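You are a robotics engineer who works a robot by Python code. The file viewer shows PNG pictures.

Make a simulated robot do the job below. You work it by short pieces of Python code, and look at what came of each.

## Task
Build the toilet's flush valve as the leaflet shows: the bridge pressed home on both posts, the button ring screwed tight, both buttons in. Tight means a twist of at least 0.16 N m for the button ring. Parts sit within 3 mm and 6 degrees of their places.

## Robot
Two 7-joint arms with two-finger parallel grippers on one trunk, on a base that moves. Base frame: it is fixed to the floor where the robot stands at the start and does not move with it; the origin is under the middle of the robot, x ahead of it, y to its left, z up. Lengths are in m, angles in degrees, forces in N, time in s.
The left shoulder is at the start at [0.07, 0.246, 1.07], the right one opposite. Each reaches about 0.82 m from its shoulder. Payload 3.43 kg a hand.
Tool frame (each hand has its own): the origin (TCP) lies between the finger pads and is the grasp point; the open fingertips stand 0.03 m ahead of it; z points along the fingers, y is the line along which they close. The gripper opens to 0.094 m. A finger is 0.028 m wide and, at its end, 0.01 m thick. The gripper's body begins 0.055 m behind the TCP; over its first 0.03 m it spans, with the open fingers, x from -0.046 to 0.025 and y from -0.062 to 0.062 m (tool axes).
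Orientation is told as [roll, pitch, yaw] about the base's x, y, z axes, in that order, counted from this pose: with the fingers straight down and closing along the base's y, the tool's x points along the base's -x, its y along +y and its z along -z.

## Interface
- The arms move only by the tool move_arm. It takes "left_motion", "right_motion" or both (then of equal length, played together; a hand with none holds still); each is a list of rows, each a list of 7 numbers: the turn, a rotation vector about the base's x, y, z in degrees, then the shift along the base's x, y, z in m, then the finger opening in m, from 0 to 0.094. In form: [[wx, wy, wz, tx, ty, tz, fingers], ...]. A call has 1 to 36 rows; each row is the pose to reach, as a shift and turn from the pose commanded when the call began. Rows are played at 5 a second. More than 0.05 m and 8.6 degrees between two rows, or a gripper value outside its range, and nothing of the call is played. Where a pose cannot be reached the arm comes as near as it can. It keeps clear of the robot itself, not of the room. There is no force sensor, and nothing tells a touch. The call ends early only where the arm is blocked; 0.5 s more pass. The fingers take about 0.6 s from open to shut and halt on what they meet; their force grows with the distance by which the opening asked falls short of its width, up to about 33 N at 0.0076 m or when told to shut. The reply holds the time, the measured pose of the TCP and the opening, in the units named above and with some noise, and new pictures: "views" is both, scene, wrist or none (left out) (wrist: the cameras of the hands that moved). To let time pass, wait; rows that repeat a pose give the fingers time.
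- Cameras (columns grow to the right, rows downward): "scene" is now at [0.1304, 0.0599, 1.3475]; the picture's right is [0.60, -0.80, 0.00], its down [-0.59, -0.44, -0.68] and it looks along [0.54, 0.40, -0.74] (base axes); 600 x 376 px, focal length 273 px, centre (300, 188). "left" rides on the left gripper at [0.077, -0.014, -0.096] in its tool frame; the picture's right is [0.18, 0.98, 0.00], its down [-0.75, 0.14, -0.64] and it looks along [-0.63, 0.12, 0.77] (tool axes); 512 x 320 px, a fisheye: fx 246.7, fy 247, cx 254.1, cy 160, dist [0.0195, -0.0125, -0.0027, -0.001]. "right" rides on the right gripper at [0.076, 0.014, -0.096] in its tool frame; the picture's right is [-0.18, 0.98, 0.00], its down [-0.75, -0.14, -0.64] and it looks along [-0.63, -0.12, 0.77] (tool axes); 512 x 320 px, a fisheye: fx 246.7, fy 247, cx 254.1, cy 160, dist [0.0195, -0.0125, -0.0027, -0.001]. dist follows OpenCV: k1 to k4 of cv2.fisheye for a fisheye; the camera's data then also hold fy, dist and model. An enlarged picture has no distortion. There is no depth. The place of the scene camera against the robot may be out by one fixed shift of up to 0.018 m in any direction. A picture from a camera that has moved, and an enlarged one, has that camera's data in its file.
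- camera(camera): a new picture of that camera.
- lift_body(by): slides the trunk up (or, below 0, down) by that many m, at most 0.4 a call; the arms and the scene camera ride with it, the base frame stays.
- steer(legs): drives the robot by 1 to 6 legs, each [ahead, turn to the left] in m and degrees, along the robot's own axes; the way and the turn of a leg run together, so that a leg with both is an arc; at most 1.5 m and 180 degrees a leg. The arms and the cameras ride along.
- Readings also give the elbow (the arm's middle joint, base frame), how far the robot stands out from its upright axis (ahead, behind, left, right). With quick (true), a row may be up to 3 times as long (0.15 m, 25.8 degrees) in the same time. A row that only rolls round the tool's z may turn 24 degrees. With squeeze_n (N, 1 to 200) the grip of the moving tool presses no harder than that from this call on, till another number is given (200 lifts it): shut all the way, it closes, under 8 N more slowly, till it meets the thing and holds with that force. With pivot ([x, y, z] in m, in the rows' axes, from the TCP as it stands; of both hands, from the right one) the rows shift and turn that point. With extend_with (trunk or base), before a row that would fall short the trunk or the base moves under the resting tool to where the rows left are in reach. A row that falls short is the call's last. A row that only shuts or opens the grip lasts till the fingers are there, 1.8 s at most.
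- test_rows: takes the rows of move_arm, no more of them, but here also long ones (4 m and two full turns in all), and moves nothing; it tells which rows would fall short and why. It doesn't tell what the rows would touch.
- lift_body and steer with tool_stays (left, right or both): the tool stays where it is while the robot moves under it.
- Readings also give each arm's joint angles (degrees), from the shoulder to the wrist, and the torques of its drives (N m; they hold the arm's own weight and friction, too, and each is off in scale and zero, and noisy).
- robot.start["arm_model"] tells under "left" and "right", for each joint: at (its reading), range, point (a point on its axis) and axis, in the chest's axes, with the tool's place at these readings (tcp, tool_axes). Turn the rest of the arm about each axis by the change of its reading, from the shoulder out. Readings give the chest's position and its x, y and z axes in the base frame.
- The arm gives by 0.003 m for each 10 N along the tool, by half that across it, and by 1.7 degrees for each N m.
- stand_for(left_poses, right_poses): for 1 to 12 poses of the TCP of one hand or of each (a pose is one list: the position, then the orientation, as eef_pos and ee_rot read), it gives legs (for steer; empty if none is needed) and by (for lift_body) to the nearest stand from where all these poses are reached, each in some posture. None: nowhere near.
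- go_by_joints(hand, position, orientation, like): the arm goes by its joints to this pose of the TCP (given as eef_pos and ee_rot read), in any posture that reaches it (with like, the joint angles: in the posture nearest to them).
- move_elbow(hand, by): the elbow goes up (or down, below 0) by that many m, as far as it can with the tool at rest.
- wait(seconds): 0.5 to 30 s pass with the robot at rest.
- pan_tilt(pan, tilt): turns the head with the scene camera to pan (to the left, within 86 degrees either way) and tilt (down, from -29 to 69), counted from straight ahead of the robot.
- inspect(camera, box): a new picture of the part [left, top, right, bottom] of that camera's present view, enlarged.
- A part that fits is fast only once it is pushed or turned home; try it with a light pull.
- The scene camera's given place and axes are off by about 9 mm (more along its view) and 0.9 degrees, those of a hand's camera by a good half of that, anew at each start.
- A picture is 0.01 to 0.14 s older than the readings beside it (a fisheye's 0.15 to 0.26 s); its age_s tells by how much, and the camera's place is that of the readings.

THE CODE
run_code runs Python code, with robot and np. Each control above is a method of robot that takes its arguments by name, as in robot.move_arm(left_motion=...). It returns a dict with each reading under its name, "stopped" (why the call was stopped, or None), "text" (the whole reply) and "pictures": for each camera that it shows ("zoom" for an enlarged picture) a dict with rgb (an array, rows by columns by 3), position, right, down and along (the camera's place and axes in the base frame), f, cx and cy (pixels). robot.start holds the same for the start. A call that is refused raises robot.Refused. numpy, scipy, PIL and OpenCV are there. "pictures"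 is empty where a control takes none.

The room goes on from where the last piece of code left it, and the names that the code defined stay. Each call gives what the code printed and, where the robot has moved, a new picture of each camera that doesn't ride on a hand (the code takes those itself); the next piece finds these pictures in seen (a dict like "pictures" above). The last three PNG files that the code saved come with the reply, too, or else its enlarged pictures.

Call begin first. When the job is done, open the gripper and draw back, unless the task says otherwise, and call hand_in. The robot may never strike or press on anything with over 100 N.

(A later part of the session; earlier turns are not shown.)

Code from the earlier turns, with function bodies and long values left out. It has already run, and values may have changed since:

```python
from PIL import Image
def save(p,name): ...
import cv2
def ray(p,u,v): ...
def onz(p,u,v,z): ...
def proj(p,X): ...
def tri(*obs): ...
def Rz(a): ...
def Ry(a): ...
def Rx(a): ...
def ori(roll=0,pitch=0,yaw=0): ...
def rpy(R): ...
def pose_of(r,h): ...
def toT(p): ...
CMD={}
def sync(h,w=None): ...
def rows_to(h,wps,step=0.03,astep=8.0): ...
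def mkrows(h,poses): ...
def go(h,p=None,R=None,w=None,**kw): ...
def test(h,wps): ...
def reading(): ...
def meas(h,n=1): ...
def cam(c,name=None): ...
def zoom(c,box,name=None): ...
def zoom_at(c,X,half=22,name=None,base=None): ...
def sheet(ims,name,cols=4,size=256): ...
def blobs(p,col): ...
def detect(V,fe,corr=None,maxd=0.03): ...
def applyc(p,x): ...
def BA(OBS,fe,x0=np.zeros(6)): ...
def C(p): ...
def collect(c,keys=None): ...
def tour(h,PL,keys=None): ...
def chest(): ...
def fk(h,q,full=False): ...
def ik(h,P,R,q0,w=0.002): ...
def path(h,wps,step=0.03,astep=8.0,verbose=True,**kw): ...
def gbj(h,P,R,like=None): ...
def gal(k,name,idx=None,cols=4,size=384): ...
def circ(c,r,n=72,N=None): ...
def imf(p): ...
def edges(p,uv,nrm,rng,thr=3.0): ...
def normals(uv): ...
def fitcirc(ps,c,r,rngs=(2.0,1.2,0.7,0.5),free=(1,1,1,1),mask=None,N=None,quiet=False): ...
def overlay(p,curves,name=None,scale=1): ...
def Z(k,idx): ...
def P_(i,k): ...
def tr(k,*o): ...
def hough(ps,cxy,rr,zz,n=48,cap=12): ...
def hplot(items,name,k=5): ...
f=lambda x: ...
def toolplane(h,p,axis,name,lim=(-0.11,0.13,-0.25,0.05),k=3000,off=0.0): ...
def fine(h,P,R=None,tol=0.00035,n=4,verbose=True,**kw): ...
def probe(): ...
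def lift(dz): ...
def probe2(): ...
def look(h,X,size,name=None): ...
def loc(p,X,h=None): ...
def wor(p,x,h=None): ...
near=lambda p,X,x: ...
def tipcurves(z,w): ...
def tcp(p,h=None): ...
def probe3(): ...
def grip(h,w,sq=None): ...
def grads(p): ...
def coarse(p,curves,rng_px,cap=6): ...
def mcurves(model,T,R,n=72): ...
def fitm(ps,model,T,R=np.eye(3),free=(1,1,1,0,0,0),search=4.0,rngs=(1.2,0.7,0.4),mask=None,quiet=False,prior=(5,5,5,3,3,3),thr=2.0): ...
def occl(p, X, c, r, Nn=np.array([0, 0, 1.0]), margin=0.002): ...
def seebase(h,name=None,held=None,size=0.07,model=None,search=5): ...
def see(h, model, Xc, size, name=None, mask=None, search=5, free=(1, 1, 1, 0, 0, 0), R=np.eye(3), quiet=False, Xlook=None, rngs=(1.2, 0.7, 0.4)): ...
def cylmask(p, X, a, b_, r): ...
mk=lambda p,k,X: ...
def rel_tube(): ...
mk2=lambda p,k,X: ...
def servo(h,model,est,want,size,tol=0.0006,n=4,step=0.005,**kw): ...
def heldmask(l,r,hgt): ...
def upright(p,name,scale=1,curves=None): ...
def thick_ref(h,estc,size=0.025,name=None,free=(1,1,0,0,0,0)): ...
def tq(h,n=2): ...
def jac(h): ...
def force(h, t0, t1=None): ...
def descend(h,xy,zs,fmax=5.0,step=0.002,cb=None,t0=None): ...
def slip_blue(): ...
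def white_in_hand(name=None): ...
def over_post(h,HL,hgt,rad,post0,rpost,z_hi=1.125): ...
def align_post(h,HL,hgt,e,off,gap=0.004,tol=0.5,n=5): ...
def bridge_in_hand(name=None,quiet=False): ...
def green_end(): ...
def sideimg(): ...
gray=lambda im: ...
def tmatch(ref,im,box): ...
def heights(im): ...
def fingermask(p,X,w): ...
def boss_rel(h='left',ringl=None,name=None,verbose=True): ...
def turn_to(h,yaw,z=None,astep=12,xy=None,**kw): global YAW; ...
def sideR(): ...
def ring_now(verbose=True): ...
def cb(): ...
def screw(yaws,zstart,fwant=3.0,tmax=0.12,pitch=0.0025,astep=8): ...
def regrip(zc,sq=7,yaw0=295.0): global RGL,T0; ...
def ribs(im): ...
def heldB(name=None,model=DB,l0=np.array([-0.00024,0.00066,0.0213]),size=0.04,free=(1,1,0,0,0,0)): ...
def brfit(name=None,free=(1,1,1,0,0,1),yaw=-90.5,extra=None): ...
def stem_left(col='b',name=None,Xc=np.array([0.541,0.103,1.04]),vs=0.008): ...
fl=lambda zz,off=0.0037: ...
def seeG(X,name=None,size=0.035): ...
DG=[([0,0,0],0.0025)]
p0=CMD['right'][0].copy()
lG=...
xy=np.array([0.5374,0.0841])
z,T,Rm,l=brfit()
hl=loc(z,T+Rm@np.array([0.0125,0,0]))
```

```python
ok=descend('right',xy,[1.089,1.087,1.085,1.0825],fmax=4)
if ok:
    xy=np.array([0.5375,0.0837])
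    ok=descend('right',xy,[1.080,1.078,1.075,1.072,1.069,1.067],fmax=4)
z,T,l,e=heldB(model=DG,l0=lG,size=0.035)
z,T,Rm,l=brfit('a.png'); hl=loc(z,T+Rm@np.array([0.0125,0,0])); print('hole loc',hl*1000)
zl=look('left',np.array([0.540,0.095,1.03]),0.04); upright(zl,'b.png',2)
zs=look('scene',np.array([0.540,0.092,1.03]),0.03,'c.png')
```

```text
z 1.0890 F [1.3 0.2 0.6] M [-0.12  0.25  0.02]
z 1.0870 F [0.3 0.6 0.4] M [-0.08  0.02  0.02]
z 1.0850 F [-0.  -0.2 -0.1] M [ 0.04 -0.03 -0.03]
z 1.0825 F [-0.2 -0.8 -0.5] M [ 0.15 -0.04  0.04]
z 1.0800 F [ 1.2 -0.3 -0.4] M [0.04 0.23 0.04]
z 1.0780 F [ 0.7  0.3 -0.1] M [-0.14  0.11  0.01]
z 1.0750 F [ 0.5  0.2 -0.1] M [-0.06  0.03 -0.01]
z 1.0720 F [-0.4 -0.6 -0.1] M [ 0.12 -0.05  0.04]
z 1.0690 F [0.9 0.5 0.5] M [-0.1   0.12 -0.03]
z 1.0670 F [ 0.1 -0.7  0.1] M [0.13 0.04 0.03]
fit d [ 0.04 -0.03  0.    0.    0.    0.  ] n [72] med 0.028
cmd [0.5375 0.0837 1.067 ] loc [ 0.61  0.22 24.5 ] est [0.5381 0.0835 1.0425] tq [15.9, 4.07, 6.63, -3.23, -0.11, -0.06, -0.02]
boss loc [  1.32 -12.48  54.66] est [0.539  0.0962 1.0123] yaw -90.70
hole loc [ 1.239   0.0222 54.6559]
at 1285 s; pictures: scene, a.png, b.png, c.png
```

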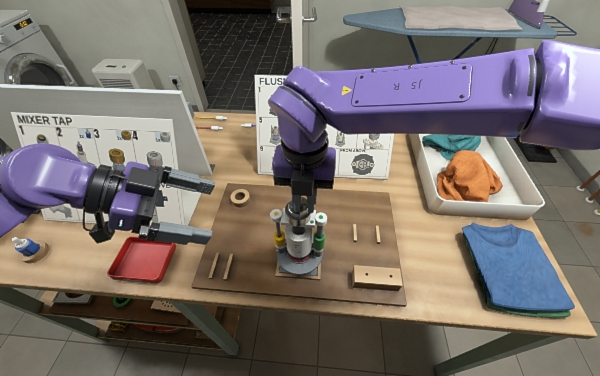

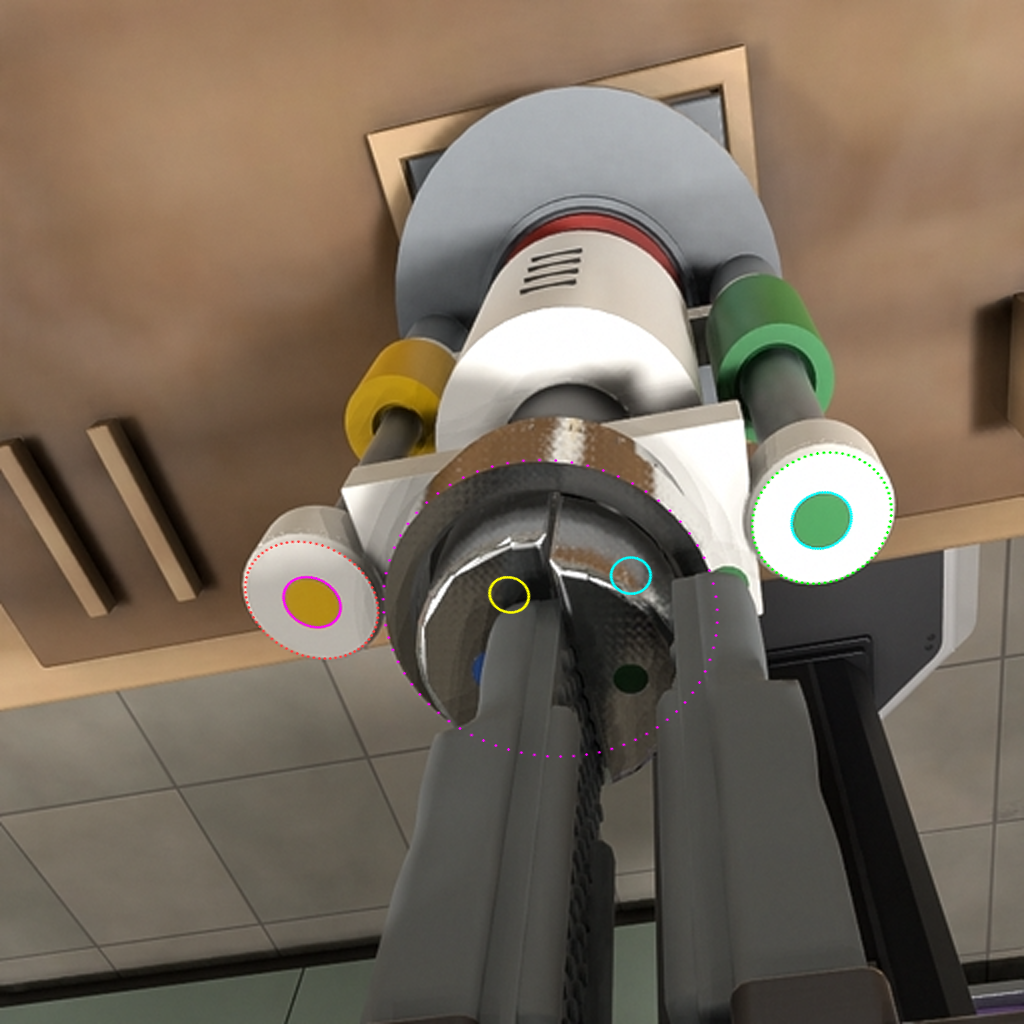

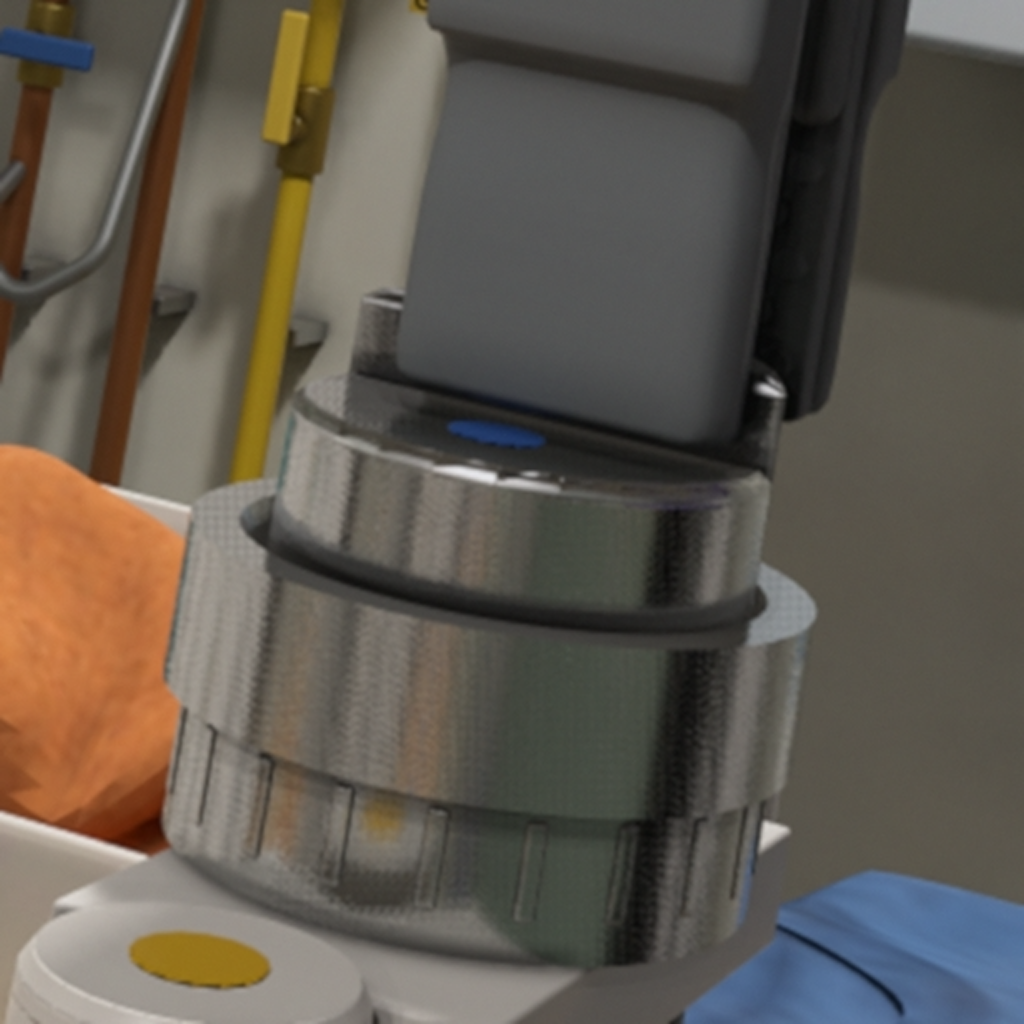

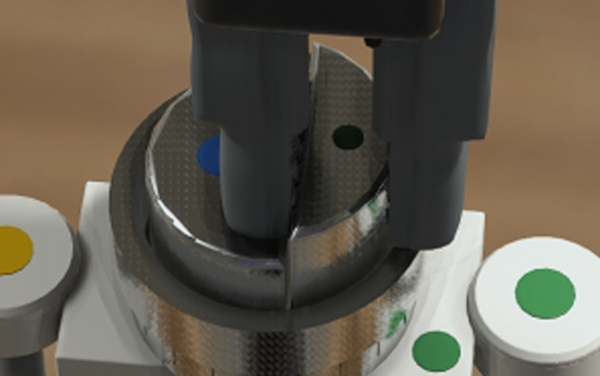

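```python
ok=descend('right',xy,[1.0655,1.0643],fmax=3)
grip('right',0.019)
robot.wait(seconds=0.7)
go('right',[xy[0],xy[1],1.095],step=0.006,verbose=False)
z,T,Rm,l=brfit('a.png')
def dots(name=None):
    z,T,Rm,l=brfit()
    zr=look('right',T+[0,0,0.015],0.032); T2=wor(zr,l); cur=[]
    for nm,x,r in (('blue',-0.008,0.004),('green',0.0125,0.0025)):
        d=fitcirc([zr],T2+Rm@np.array([x,0,0.022]),r,free=(1,1,0,1),rngs=(2.0,1.2,0.7,0.4),quiet=True)
        print(nm,'rel boss',((Rm.T@(d[:3]-T2))*1000).round(2),'dia %.2f'%(d[3]*2000)); cur.append(circ(d[:3],d[3]))
    if name: overlay(zr,cur,name,2)
dots('a.png')
zl=look('left',np.array([0.540,0.095,1.025]),0.04); upright(zl,'b.png',2)
zs=look('scene',np.array([0.540,0.095,1.025]),0.03,'c.png')
```

```text
z 1.0655 F [1.6 0.3 0.7] M [-0.1   0.14  0.06]
z 1.0643 F [ 1.  -0.1  2.9] M [-0.14 -0.06  0.03]
right width 0.0184
boss loc [  1.36 -11.76  83.07] est [0.539  0.0954 1.0119] yaw -90.23
boss loc [  1.36 -11.8   82.89] est [0.539  0.0955 1.0121] yaw -90.23
blue rel boss [-7.67 -0.74 22.  ] dia 7.96
green rel boss [12.8  -0.41 22.  ] dia 5.04
at 1294 s; pictures: scene, a.png, b.png, c.png
```

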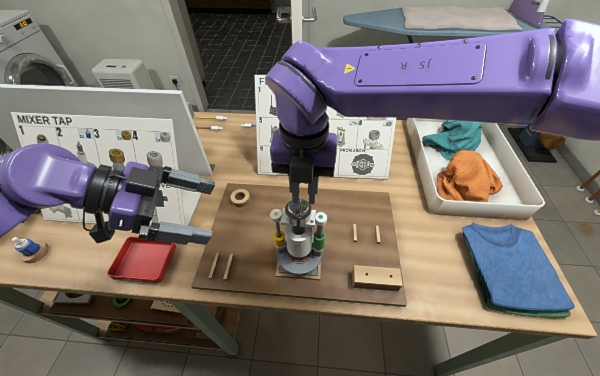

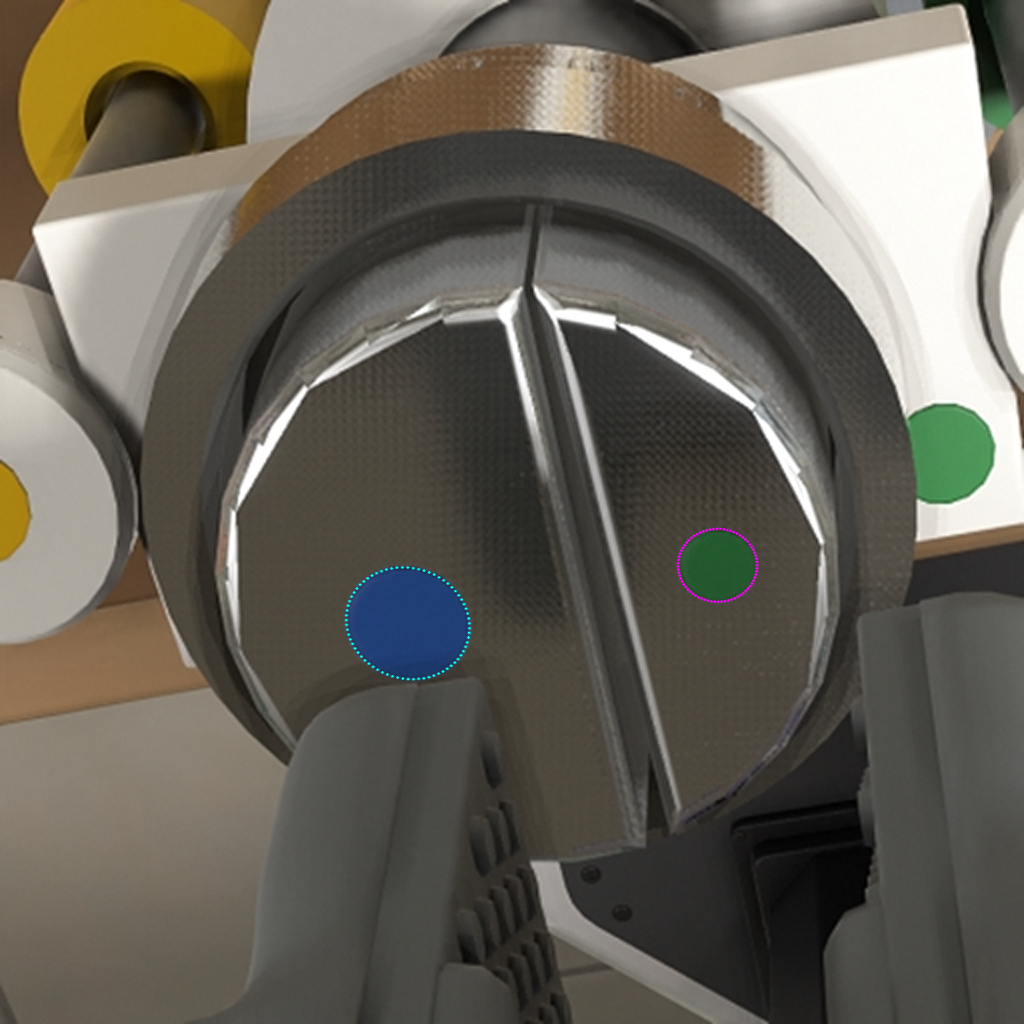

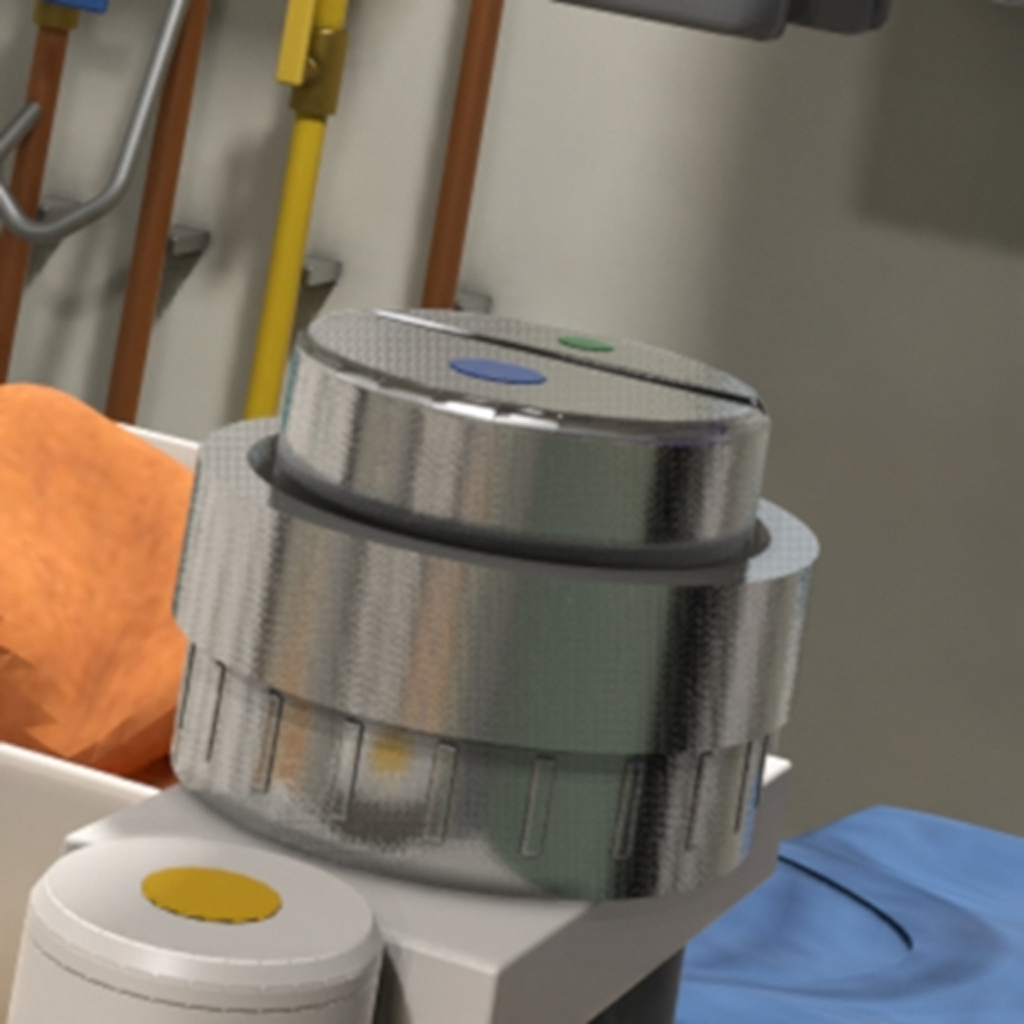

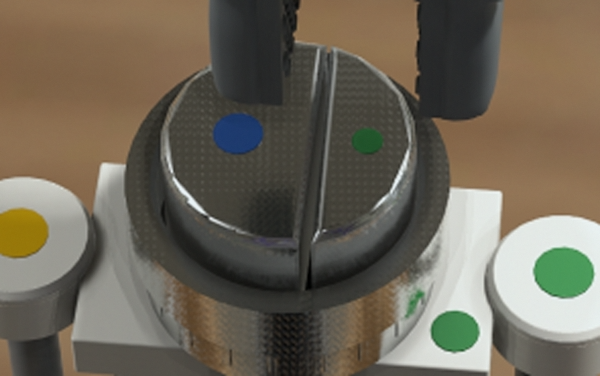

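```python
go('right',[0.5375,0.0837,1.12],step=0.01,verbose=False)
go('right',[0.50,0.0955,1.12],w=0.06,step=0.015,verbose=False)
z,T,Rm,l=brfit()
zr=look('right',T+[0,0,0.02],0.03); T2=wor(zr,l)
# plan view of the button tops in the bridge's axes
S=20; g=np.arange(-25,25,1/S)/1000
A,B=np.meshgrid(g,-g); X=T2+np.stack([A.ravel(),B.ravel(),np.full(A.size,0.0215)],1)@Rm.T
uv=proj(zr,X).astype(np.float32); plan=cv2.remap(zr['rgb'],uv[:,0].reshape(A.shape),uv[:,1].reshape(A.shape),cv2.INTER_CUBIC)
plan=np.clip((plan/255.)**0.7*255,0,255).astype(np.uint8).copy()
for x in (3.7,5.5):
    for y in range(0,1000,20): cv2.circle(plan,(int((x+25)*S),y),1,(255,0,0),-1)
cv2.circle(plan,(500,500),400,(0,255,255),1)
Image.fromarray(plan).save('a.png')
go('right',[0.45,-0.15,1.12],step=0.025,verbose=False)
zoom('scene',[255,145,395,182],'b.png'); zoom('scene',[296,146,380,182],'c.png');
```

```text
boss loc [ 40.29  -1.2  107.71] est [0.5403 0.0962 1.0123] yaw -90.26
at 1300 s; pictures: scene, a.png, b.png, c.png
```

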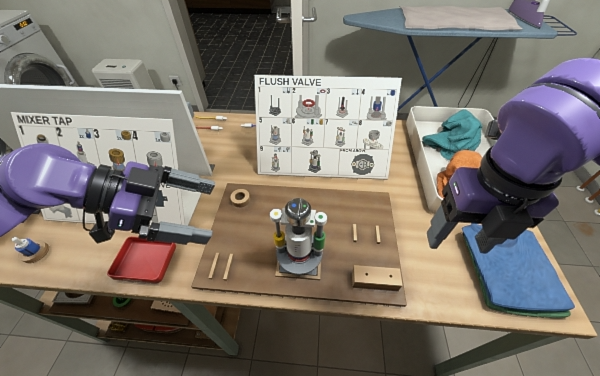

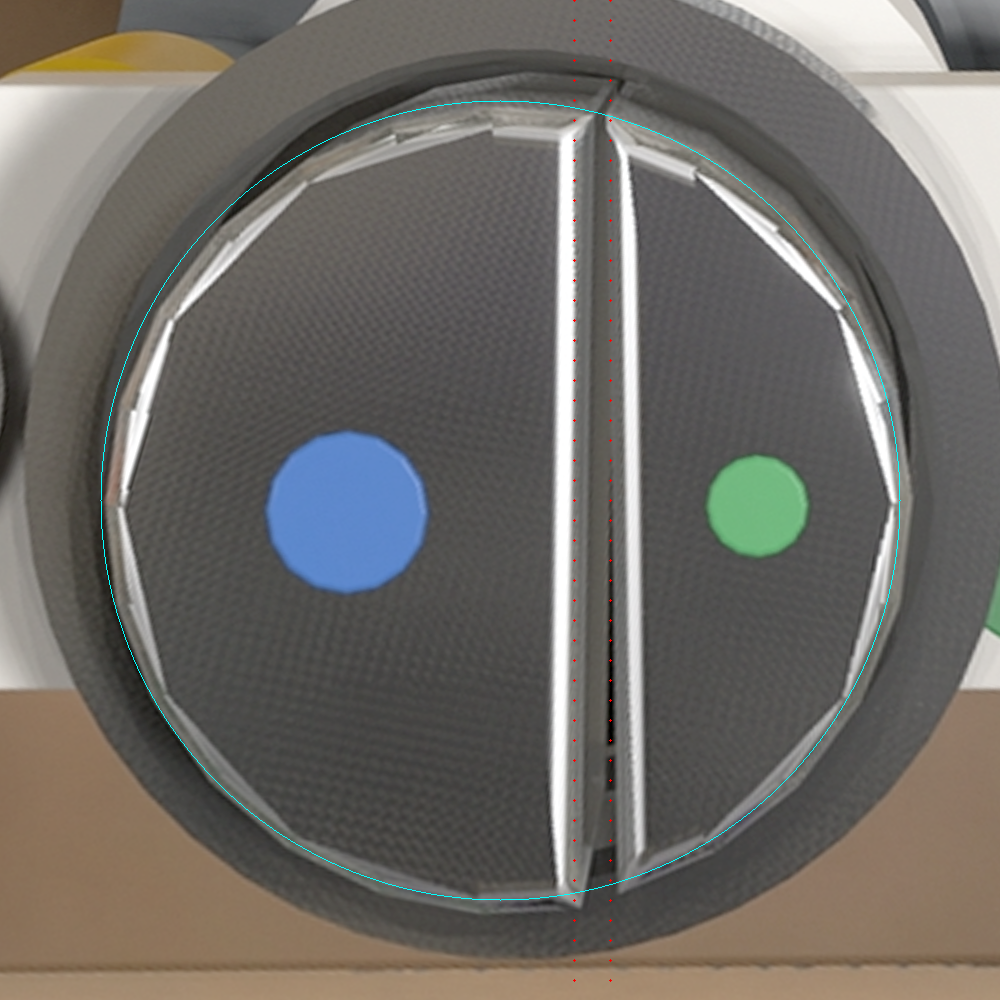

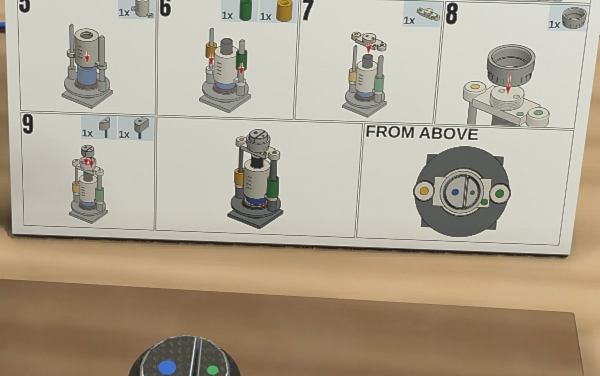

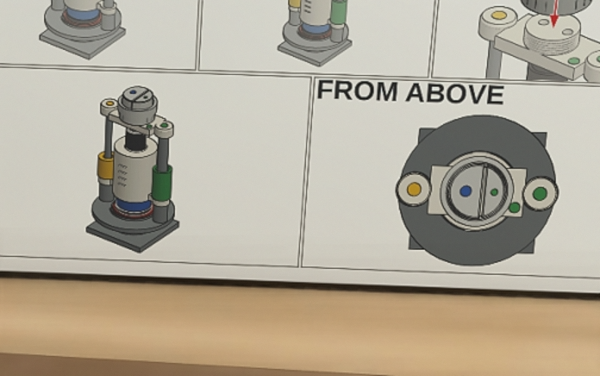

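```python
zs=look('scene',np.array([0.540,0.096,0.92]),0.11,'a.png')
zl=look('left',np.array([0.540,0.096,0.93]),0.13); upright(zl,'b.png',2)
zoom('scene',[297,148,337,176],'c.png');
```

```text
at 1300 s; pictures: a.png, b.png, c.png
```

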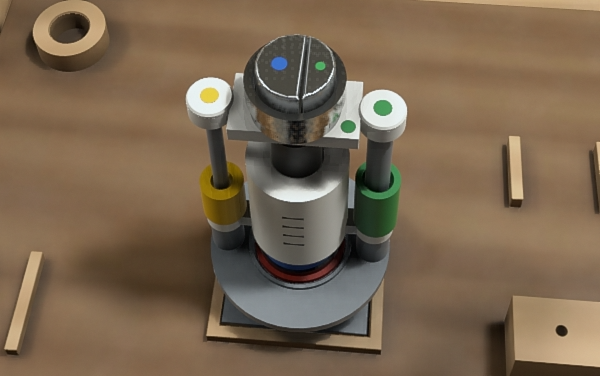

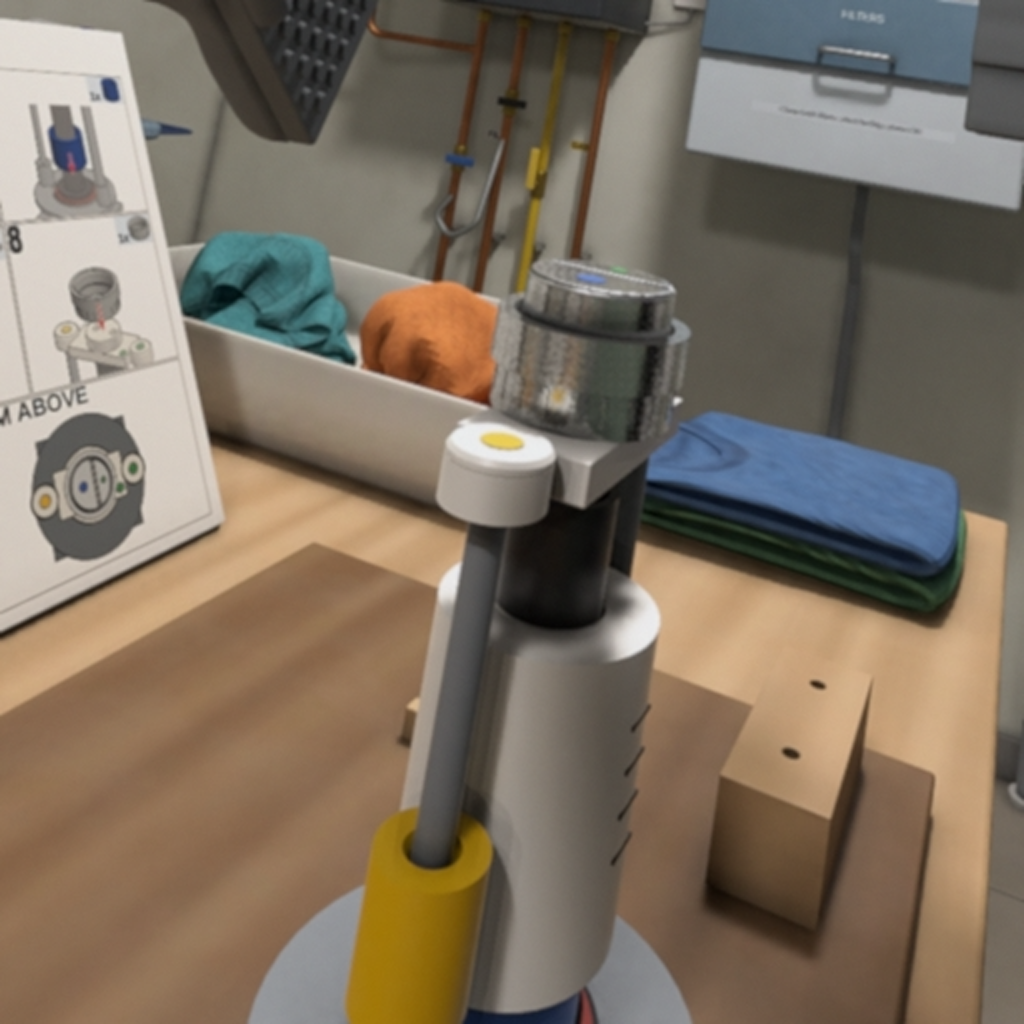

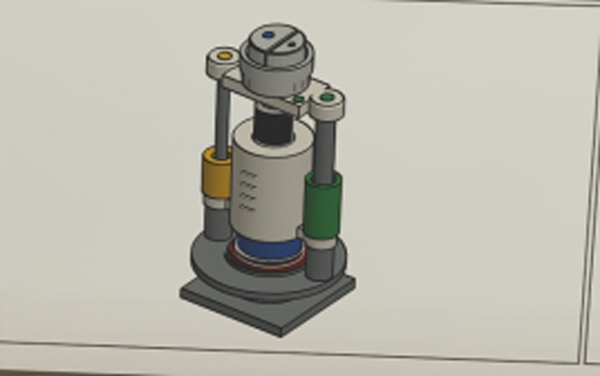

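```python
go('right',[0.40,-0.20,1.12],w=0.09,step=0.02,verbose=True)
go('left',[0.43,0.32,1.11],w=0.09,step=0.02,verbose=True)
robot.wait(seconds=3)
zs=look('scene',np.array([0.540,0.096,0.92]),0.11,'a.png')
zs=look('scene',np.array([0.540,0.096,1.01]),0.045,'b.png')
```

```text
right at [ 0.3981 -0.2009  1.1198] rpy [ -0.1   0.1 179.2] w 0.0898 err mm [-1.9 -0.9 -0.2] J [153.3, 79.1, 53.5, 142.3, 75.8, 120.5, 20.6]
left at [0.4283 0.3201 1.1093] rpy [  0.2 -57.9 -75.8] w 0.0918 err mm [-1.7  0.1 -0.7] J [128.8, 120.2, 64.3, 137.2, 104.4, 87.7, 100.6]
at 1306 s; pictures: scene, a.png, b.png
```

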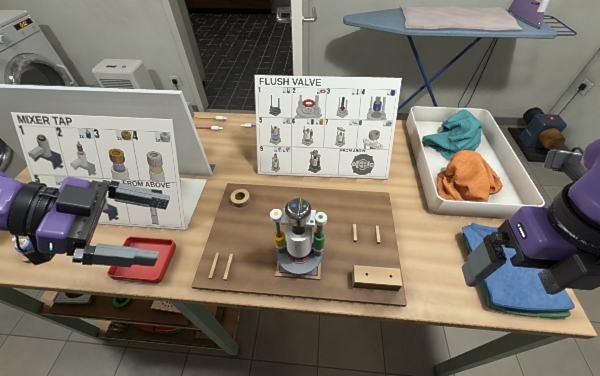

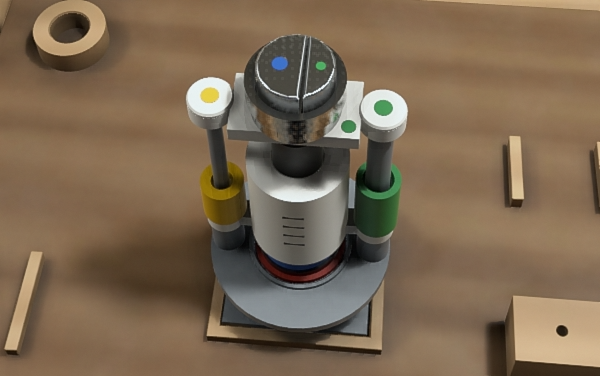

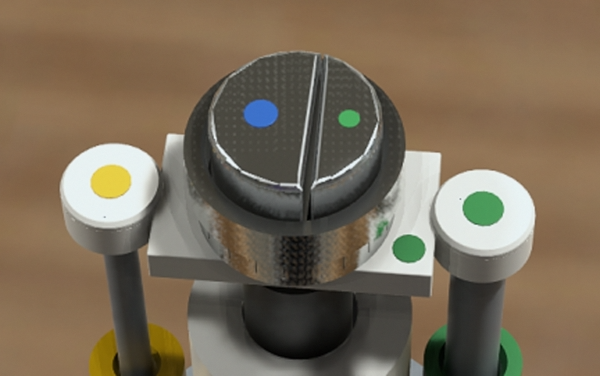

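Request:
hand_in()

```text
Handed in.
```

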